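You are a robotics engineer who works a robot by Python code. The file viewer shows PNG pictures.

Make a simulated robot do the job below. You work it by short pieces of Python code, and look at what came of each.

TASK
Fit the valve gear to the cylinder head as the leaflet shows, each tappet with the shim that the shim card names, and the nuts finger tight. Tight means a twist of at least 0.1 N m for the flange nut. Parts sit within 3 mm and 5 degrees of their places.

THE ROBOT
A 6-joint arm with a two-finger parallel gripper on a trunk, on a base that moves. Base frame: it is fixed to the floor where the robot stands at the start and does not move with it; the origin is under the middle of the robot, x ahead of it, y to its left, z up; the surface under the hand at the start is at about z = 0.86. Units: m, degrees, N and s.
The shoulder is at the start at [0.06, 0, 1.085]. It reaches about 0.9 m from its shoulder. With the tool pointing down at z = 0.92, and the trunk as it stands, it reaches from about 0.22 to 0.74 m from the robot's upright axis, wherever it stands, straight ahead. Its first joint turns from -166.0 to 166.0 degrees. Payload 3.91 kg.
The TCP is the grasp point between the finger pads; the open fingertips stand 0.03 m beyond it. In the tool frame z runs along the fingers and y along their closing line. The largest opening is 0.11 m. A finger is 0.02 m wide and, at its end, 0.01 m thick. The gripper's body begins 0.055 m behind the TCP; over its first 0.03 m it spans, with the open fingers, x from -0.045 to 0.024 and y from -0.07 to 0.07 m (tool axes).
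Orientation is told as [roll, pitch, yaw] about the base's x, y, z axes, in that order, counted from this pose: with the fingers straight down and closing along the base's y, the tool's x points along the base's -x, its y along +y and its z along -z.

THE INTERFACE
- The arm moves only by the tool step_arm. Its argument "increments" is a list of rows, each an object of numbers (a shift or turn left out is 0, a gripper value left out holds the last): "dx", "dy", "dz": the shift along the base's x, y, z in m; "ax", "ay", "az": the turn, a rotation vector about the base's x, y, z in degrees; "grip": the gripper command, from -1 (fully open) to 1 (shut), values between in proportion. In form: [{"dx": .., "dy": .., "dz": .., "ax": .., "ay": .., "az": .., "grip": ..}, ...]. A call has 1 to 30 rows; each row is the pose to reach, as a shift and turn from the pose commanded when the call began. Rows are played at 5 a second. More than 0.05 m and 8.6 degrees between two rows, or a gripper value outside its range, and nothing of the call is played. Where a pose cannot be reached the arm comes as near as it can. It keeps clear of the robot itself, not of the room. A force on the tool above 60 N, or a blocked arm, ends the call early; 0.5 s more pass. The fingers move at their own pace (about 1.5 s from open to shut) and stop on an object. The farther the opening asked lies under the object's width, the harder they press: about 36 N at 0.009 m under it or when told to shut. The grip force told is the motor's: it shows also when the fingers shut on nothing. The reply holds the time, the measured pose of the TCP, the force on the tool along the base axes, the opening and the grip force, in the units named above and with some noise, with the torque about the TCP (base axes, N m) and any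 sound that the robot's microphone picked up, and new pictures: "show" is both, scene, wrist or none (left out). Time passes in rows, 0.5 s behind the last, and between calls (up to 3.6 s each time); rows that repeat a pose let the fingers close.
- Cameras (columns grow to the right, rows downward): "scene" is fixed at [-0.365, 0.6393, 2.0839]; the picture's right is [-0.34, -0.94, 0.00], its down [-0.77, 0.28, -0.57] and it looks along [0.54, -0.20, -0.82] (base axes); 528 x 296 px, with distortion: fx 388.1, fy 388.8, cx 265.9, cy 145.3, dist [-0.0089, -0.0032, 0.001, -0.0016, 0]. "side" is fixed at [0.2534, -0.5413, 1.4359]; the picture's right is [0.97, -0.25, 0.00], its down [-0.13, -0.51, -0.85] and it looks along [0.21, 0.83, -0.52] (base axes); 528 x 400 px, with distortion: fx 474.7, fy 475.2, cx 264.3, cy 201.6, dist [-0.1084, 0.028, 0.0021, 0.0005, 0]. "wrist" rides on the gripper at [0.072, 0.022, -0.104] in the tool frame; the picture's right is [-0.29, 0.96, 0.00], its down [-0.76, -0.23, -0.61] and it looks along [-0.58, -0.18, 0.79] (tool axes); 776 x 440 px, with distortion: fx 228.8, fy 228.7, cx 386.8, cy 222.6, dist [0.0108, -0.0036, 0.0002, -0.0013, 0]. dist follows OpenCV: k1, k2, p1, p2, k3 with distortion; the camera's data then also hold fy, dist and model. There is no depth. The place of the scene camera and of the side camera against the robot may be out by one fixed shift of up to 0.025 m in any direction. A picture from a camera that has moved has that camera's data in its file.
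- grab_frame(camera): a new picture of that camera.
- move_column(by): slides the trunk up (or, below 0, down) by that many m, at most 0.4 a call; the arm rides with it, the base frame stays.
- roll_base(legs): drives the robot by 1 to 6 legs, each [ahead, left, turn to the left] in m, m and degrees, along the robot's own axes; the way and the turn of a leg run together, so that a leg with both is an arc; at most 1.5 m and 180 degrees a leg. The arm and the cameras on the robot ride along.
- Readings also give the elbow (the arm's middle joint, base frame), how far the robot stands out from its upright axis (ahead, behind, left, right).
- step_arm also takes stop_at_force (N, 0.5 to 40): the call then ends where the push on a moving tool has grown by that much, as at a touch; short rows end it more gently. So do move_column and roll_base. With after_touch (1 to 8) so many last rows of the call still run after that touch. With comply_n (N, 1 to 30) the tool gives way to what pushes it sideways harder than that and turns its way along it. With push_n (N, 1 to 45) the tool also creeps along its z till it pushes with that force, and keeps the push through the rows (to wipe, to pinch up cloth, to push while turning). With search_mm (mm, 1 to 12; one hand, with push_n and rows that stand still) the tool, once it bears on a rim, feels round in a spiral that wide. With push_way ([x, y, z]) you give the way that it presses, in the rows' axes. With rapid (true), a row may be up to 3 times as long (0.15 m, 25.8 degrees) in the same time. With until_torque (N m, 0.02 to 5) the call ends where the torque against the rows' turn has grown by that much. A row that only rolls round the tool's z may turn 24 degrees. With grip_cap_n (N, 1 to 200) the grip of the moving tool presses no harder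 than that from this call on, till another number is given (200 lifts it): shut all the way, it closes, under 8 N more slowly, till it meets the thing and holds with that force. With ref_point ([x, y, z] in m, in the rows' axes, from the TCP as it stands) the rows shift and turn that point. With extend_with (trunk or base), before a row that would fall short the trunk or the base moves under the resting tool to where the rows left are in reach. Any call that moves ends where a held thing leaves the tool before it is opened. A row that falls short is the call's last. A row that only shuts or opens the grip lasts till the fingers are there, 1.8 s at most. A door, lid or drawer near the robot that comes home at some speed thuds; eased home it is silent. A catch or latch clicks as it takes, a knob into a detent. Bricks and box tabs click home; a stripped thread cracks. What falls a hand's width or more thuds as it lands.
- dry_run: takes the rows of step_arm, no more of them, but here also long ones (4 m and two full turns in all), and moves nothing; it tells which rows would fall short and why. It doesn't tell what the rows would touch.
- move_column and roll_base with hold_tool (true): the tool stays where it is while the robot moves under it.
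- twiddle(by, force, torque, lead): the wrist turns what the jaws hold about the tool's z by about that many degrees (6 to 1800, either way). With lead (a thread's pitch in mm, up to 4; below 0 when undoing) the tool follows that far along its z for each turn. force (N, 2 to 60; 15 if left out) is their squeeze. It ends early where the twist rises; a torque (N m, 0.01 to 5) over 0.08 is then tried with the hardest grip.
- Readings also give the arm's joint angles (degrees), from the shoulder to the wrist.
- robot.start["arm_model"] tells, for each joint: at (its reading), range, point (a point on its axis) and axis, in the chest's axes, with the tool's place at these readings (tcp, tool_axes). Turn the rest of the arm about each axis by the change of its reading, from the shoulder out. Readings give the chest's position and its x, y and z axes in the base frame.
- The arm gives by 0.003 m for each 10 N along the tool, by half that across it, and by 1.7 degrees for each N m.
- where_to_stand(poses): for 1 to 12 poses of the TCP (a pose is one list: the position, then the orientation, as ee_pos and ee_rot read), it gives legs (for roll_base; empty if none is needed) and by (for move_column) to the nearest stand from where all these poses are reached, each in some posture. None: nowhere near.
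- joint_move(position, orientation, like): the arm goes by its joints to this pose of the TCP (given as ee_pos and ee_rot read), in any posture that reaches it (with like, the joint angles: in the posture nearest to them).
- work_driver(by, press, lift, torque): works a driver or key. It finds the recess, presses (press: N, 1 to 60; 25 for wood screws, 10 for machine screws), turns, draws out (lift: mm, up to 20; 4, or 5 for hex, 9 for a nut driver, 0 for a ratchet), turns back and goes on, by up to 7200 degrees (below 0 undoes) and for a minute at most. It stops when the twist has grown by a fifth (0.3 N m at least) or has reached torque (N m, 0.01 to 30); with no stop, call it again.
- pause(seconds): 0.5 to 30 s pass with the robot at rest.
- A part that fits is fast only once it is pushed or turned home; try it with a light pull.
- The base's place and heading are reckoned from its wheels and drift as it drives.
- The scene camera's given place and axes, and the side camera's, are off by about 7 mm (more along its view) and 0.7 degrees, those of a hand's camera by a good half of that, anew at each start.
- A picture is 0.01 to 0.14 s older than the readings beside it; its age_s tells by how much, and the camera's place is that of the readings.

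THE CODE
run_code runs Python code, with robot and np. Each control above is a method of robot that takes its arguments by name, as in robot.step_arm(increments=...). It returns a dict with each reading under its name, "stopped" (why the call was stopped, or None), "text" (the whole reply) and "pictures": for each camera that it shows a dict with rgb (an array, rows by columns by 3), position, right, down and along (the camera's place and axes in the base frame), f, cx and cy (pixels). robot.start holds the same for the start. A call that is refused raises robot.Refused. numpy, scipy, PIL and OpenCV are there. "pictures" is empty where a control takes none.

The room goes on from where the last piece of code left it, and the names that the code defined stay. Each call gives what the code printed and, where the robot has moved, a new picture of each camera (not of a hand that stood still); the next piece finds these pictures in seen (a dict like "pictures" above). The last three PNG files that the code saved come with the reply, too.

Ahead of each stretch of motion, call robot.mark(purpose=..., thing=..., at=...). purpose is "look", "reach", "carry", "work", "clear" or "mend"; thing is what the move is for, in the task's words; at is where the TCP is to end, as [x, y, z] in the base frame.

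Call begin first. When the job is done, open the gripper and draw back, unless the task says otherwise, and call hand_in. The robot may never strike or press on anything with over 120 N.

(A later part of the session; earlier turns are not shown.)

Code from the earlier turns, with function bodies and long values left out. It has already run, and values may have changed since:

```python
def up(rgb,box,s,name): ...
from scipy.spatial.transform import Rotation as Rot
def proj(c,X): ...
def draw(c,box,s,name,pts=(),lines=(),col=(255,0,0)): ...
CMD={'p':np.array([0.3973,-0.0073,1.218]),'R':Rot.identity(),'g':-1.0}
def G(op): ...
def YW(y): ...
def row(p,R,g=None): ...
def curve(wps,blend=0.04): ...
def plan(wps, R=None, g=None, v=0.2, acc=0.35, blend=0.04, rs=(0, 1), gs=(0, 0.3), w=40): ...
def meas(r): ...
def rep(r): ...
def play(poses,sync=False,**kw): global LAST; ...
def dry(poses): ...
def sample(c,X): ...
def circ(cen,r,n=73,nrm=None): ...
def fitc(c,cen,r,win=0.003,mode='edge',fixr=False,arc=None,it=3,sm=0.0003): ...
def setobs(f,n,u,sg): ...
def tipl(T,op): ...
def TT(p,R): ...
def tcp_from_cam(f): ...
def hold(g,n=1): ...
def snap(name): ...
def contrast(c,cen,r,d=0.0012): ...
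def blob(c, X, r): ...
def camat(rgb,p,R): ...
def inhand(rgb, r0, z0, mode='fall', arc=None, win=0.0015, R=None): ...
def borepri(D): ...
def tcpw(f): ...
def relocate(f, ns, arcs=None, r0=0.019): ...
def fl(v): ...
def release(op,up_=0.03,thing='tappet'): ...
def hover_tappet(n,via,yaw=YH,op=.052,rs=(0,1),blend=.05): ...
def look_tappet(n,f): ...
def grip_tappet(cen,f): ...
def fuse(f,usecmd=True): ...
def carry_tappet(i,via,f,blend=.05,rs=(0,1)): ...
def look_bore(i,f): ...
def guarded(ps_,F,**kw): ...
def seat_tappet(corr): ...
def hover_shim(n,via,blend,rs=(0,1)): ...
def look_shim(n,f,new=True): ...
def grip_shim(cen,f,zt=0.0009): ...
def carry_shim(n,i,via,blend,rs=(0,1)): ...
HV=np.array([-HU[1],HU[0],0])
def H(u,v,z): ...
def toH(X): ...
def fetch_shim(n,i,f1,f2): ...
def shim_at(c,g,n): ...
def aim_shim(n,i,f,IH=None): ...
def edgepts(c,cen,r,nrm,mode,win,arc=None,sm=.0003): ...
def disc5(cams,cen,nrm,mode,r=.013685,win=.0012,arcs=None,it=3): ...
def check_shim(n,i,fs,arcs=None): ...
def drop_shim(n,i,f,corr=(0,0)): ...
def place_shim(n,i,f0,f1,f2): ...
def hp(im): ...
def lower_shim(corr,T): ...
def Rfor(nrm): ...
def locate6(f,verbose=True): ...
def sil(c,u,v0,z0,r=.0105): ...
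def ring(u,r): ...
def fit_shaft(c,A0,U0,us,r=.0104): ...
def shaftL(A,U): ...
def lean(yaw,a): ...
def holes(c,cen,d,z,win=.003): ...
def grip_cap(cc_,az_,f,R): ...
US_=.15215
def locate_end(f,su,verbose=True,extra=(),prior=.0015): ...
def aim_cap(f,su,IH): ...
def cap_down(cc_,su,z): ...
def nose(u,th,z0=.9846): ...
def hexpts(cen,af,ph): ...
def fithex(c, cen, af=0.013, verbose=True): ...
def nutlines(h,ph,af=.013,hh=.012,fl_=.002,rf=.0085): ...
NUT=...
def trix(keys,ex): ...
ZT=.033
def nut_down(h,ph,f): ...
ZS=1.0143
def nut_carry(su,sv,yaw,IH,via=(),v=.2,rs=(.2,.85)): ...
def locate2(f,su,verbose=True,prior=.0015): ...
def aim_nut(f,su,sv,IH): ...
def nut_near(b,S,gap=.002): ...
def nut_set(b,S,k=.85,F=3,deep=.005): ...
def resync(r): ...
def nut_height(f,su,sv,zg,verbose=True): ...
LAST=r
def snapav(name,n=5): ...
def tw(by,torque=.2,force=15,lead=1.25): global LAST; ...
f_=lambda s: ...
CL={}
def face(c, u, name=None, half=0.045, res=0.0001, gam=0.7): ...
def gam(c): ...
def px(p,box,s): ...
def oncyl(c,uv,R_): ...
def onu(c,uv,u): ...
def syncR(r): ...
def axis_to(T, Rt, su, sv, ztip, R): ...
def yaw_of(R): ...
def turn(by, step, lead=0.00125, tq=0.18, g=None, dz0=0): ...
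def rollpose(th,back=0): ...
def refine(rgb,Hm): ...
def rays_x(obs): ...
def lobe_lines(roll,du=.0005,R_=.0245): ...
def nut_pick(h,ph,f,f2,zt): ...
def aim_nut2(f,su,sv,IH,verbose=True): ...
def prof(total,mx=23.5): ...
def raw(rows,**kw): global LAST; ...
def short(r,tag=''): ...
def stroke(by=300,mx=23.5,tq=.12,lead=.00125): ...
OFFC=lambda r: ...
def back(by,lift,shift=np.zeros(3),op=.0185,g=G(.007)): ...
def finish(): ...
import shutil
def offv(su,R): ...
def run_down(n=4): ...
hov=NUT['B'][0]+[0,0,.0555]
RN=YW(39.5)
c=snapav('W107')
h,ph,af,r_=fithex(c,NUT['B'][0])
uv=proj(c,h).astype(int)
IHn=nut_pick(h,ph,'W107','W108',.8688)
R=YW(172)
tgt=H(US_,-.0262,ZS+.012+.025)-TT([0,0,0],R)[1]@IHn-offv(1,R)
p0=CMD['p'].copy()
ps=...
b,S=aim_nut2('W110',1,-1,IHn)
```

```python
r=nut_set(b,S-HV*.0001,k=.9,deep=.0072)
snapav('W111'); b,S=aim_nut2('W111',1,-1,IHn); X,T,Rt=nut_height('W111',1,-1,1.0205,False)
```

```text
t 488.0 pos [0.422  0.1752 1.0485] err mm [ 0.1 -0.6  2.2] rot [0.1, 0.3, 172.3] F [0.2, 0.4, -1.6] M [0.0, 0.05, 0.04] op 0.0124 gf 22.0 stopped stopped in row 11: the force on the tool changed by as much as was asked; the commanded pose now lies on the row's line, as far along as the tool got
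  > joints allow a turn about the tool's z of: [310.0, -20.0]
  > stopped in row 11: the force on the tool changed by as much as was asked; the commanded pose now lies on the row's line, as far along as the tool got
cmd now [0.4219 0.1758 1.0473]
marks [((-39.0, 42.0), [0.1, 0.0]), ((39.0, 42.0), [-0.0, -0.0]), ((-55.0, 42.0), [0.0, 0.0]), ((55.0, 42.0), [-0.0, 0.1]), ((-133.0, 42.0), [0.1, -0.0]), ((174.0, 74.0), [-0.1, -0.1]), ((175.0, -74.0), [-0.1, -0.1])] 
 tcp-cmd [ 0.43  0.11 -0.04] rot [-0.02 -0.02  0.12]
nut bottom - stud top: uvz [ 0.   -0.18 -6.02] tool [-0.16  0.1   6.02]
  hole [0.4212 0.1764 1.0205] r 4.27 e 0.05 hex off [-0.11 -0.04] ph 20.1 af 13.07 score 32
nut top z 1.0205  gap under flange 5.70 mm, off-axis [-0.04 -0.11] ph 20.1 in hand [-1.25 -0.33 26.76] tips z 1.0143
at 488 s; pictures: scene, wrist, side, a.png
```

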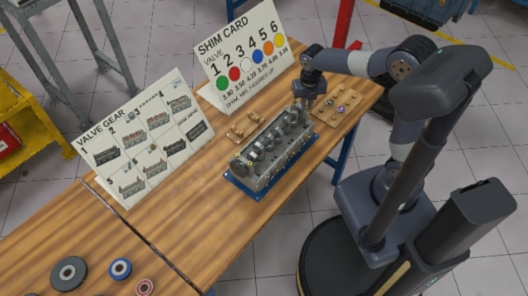

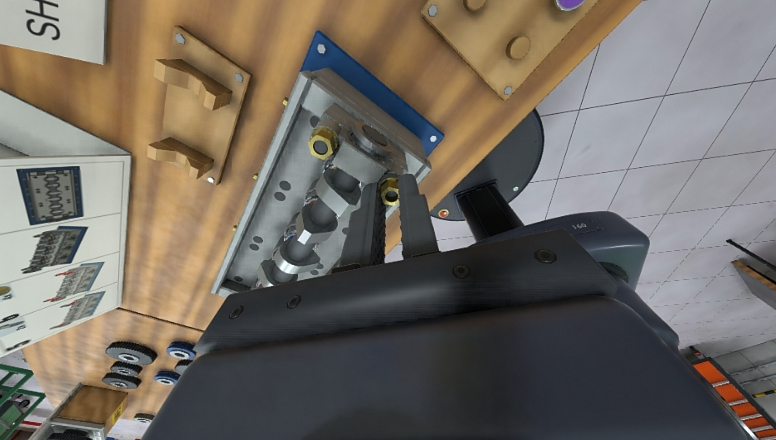

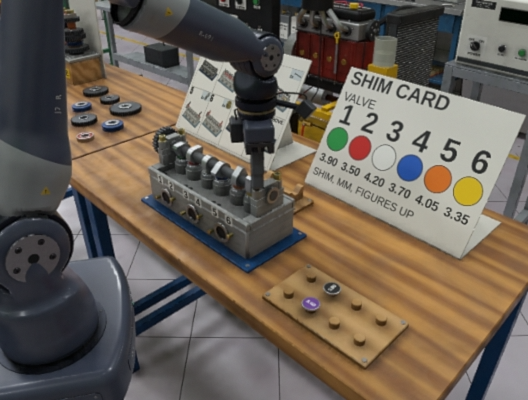

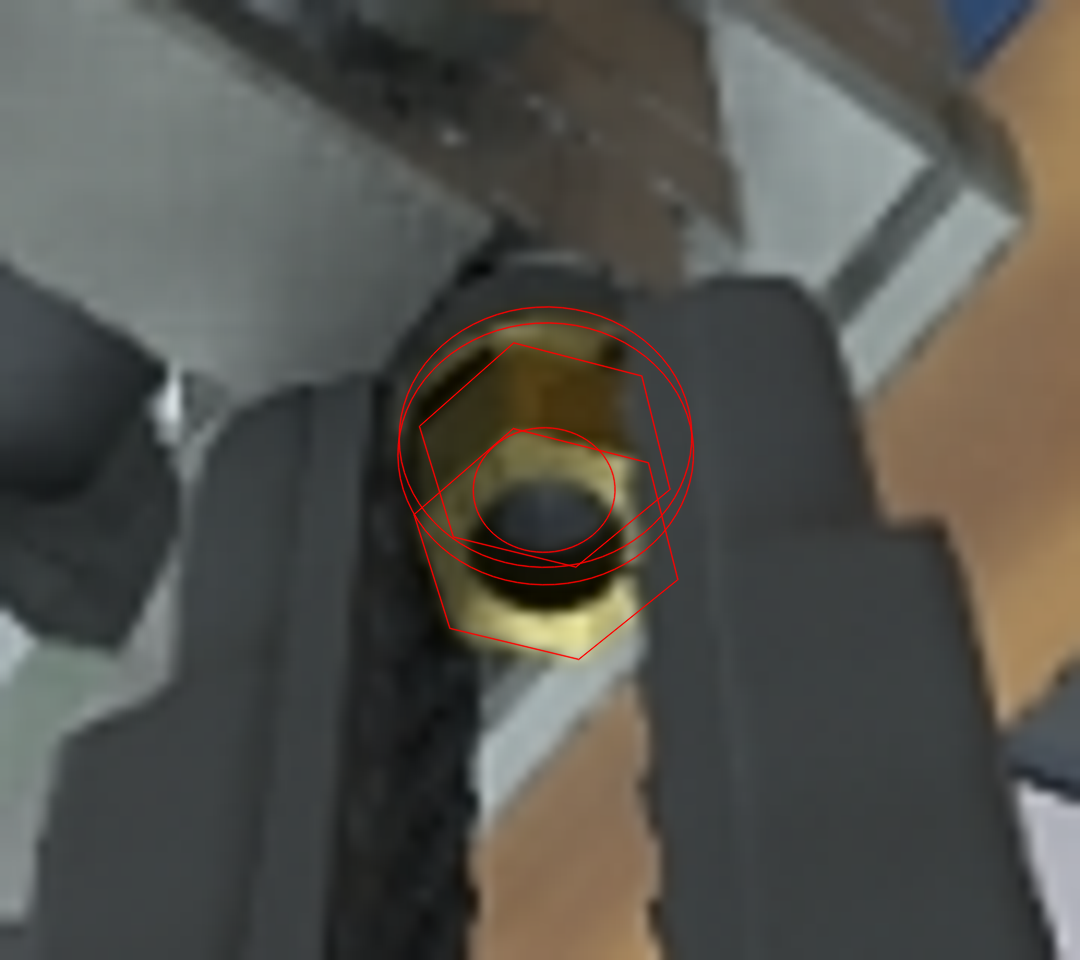

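```python
robot.mark(purpose='work',thing='fourth flange nut, run it down finger tight',at=fl(CMD['p']-[0,0,.005]))
r=run_down()
snapav('W112'); X,T,Rt=nut_height('W112',1,-1,1.016)
if not r['stopped'] and X[2]<1.0185 and T[2]-ZT>1.0085:
    F=np.array(LAST['ft_force']); back(300,0,np.r_[np.clip(F[:2]*.00006,-.0003,.0003),0],op=.021,g=1.)
    r=stroke(300,11,tq=.12)
    if r['stopped']: finish()
```

```text
turn t 491.1 [0.4222, 0.1751, 1.0453] [-0.2, -0.1, -127.8] F [-1.0, -0.6, -1.7] M [0.07, 0.03, 0.05] op 0.0124 gf 21.8 None
back t 495.3 [0.422, 0.175, 1.0456] [0.0, -0.1, 172.3] F [0.7, 0.0, 1.2] M [-0.01, 0.0, 0.01] op 0.0125 gf 20.9 None
turn t 498.7 [0.4209, 0.1755, 1.0453] [-0.2, 0.0, -128.0] F [-1.0, 0.3, 2.1] M [0.01, 0.0, 0.01] op 0.0124 gf 20.3 None
back t 503.4 [0.4209, 0.1756, 1.0452] [0.2, 0.1, 172.3] F [0.8, 3.4, 0.3] M [-0.02, 0.04, 0.01] op 0.0124 gf 19.8 None
turn t 506.6 [0.4215, 0.176, 1.0442] [0.0, 0.1, -128.0] F [0.3, 3.1, 1.6] M [0.0, -0.03, -0.03] op 0.0124 gf 20.2 None
back t 510.7 [0.4223, 0.1766, 1.0427] [0.2, 0.2, 172.2] F [0.9, 2.2, -0.6] M [0.06, -0.04, 0.01] op 0.0125 gf 20.3 None
turn t 513.9 [0.4216, 0.1756, 1.0436] [-0.1, 0.3, -128.1] F [0.7, 3.2, -0.5] M [0.03, -0.02, 0.01] op 0.0125 gf 20.6 None
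marks [((-39.0, 42.0), [0.0, -0.0]), ((39.0, 42.0), [0.0, 0.0]), ((-55.0, 42.0), [-0.0, -0.0]), ((55.0, 42.0), [-0.0, 0.0]), ((133.0, -42.0), [0.1, -0.1]), ((133.0, 42.0), [-0.1, 0.1])] 
 tcp-cmd [ 0.16  1.01 -0.79] rot [-0.01  0.01 -0.01]
  hole [0.4209 0.1764 1.016 ] r 4.32 e 0.05 hex off [0.18 0.61] ph 21.2 af 12.04 score 14
nut top z 1.0164  gap under flange 1.63 mm, off-axis [-0.1   0.14] ph 21.2 in hand [-0.89 -0.27 25.91] tips z 1.0093
back t 518.1 [0.4217, 0.1758, 1.044] [0.1, 0.1, 172.3] F [-0.2, 2.3, 0.6] M [-0.05, -0.03, 0.03] op 0.012 gf 35.7 None
turn t 523.6 [0.4218, 0.1754, 1.0432] [-0.1, 0.4, -76.9] F [-0.8, 0.0, -0.1] M [-0.01, -0.09, -0.11] op 0.0119 gf 36.5 stopped in row 25: the torque grew by the amount asked; the commanded pose is now the measured one
  turned 248.5
snug t 524.4 [0.4218, 0.1754, 1.0432] [-0.2, 0.3, -79.4] F [-0.5, -0.9, 0.5] M [0.06, 0.02, 0.19] op 0.0119 gf 36.0 None
snug t 524.9 [0.4218, 0.1754, 1.0432] [-0.2, 0.3, -81.0] F [-1.7, 0.0, 0.6] M [0.02, -0.02, 0.23] op 0.0119 gf 35.6 None
at 525 s; pictures: scene, wrist, side, a.png
```

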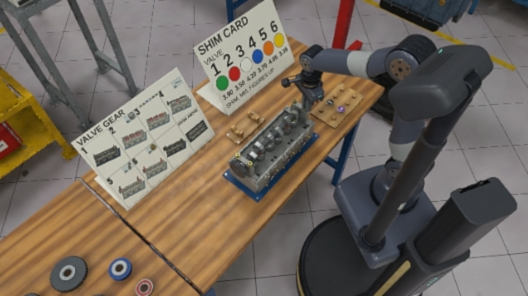

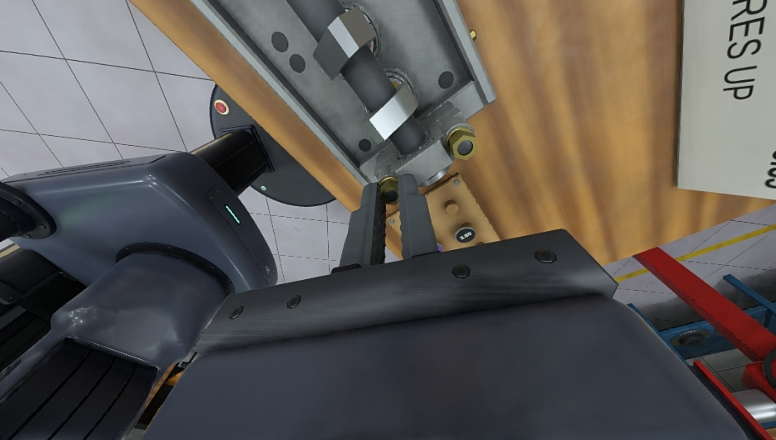

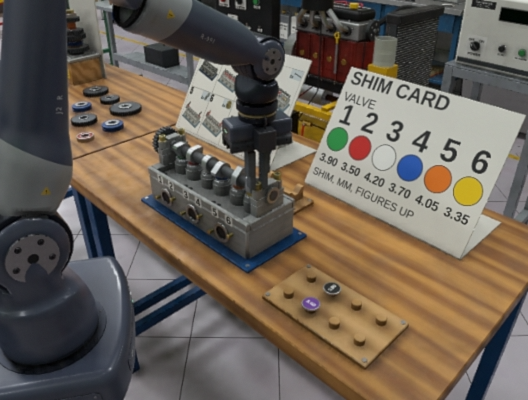

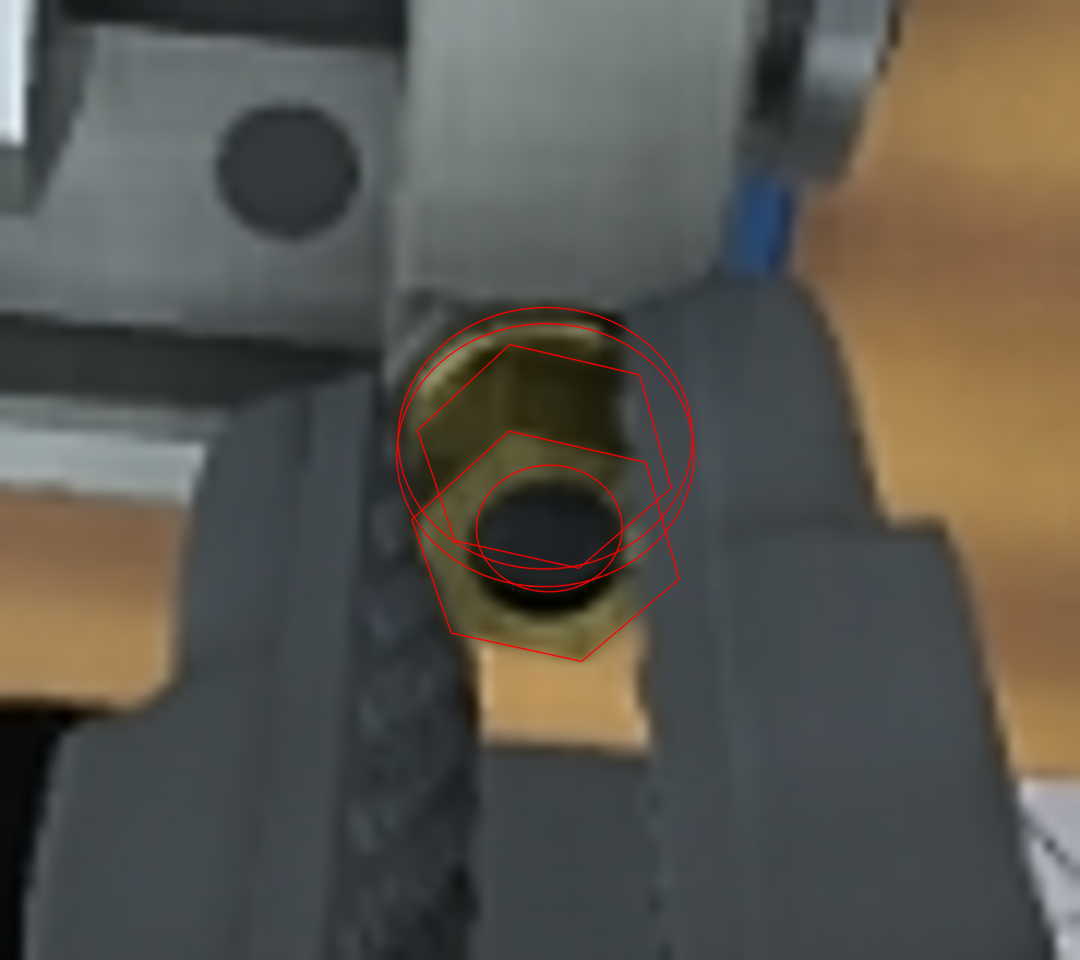

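```python
CMD['p']=meas(LAST)[0]-np.array([0,0,.001]); CMD['R']=YW(-81.5); CMD['g']=1.
end=np.array([0.40,0.14,1.19])
robot.mark(purpose='clear',thing='fourth flange nut and the finished head',at=fl(end))
play(hold(G(.021),1))
snapav('W113'); X,T,Rt=nut_height('W113',1,-1,1.015); CL['W113']=locate2('W113',1,False)[0]
draw(gam(CL['W113']),(290,0,500,215),5.5,'c.png',[],lobe_lines(0)[16:])
p0=CMD['p'].copy()
ps=plan([np.r_[p0[:2],1.11],end],None,-1.,v=.15,blend=.03,gs=(.25,.9)); dry(ps); play(ps)
def avg(cam,n=6): return np.mean([robot.grab_frame(camera=cam)['pictures'][cam]['rgb'].astype(float) for i in range(n)],0)
s_=avg('side'); up((np.clip(s_/230,0,1)**.8*255).astype(np.uint8),(130,110,320,280),7,'a.png')
w_=avg('wrist'); up((np.clip(w_/230,0,1)**.8*255).astype(np.uint8),(230,0,560,230),4,'b.png')
```

```text
t 525.7 pos [0.4226 0.175  1.042 ] err mm [ 0.8 -0.4 -0.2] rot [-0.2, 0.3, -81.7] F [-0.5, -0.4, -0.7] M [-0.02, 0.02, -0.02] op 0.021 gf 0.1 stopped None
  > mean force: [0.12, -0.15, 0.37]
  > joints allow a turn about the tool's z of: [60.0, -280.0]
marks [((39.0, -42.0), [-0.0, -0.1]), ((55.0, -42.0), [0.1, -0.0]), ((133.0, -42.0), [0.0, -0.1]), ((133.0, 42.0), [-0.1, 0.1])] 
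 tcp-cmd [-0.45  1.73 -0.75] rot [-0.    0.   -0.08]
  hole [0.4209 0.1761 1.015 ] r 4.38 e 0.10 hex off [0.36 0.66] ph 6.0 af 11.72 score 7
nut top z 1.0156  gap under flange 0.81 mm, off-axis [-0.32  0.04] ph 6.0 in hand [-0.65 -0.43 25.84] tips z 1.0085
every row is in reach
t 528.3 pos [0.4009 0.1409 1.1901] err mm [0.9 0.9 0.1] rot [0.0, 0.6, -81.7] F [-0.1, -0.4, -0.7] M [0.02, -0.02, 0.01] op 0.1104 gf 0.0 stopped None
  > joints allow a turn about the tool's z of: [60.0, -270.0]
at 528 s; pictures: scene, wrist, side, c.png, a.png, b.png
```

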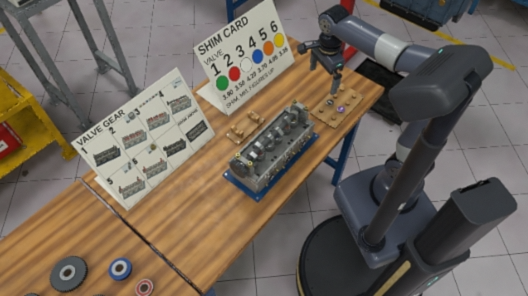

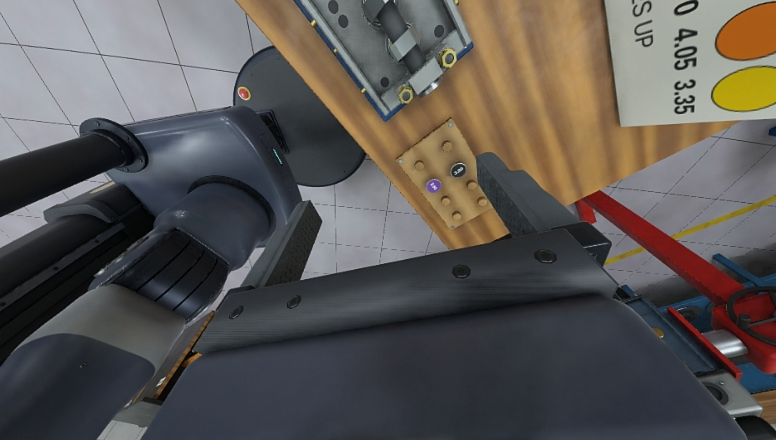

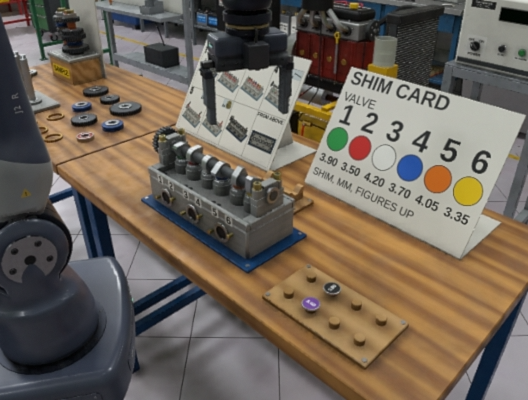

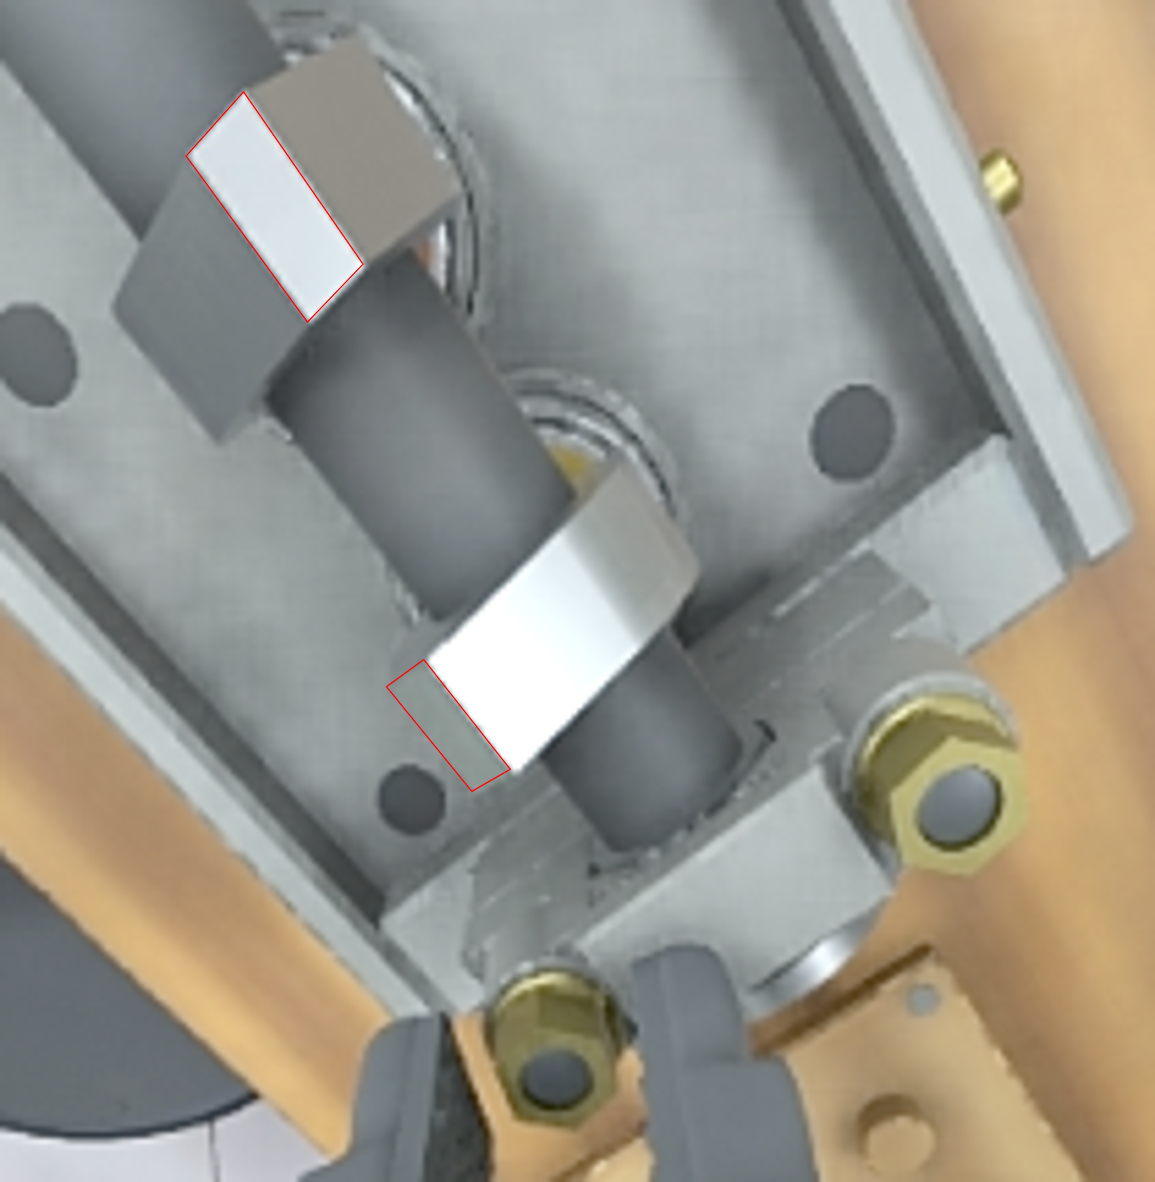

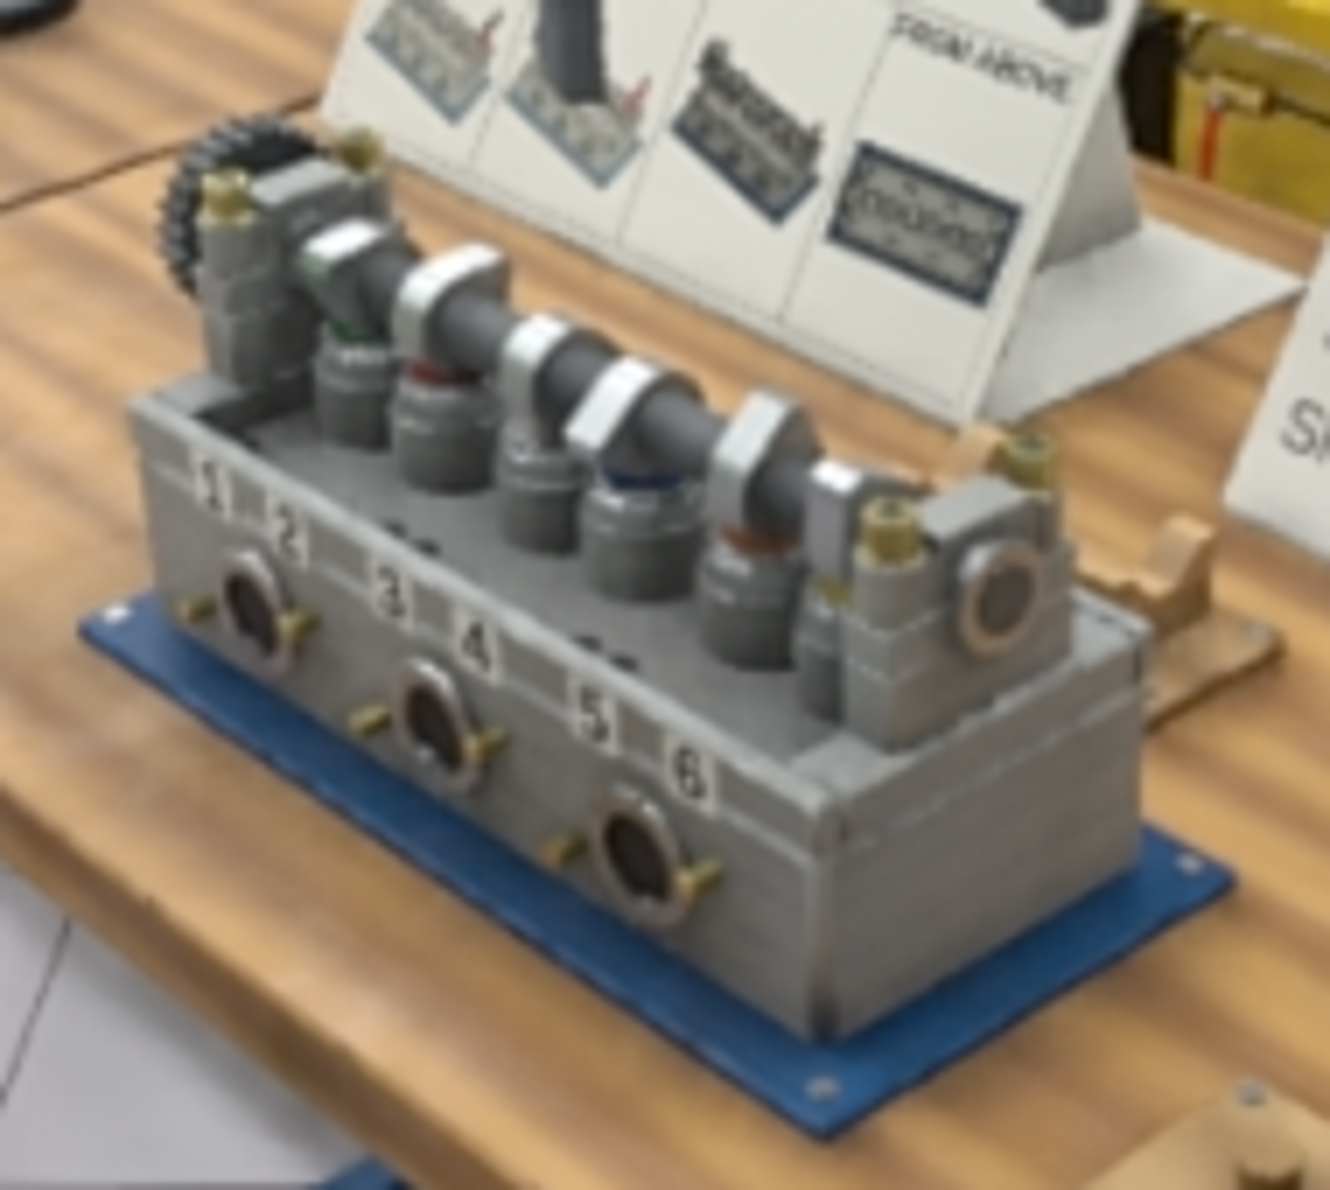

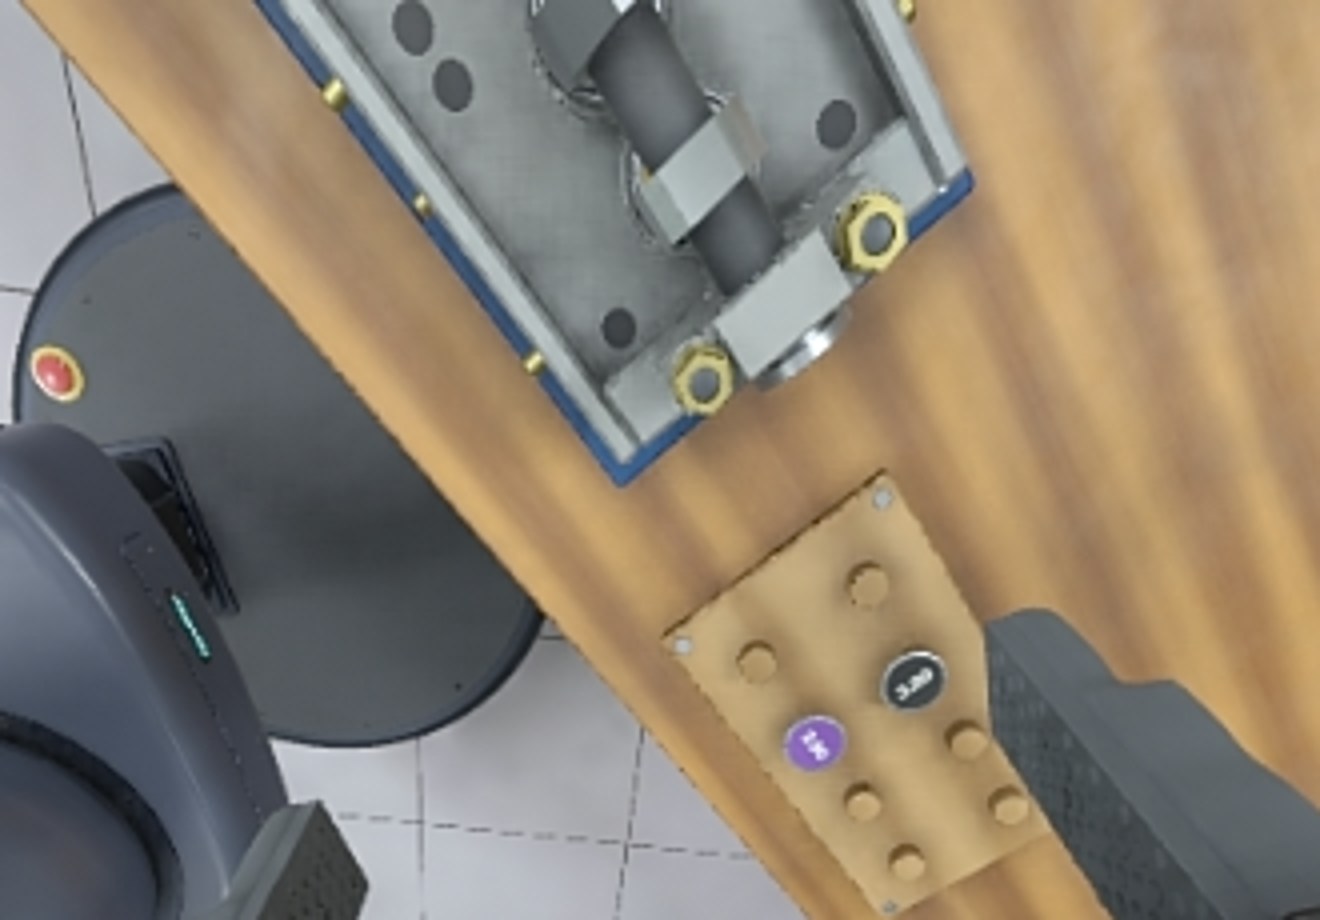

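Request:
hand_in()

```text
Handed in.
```

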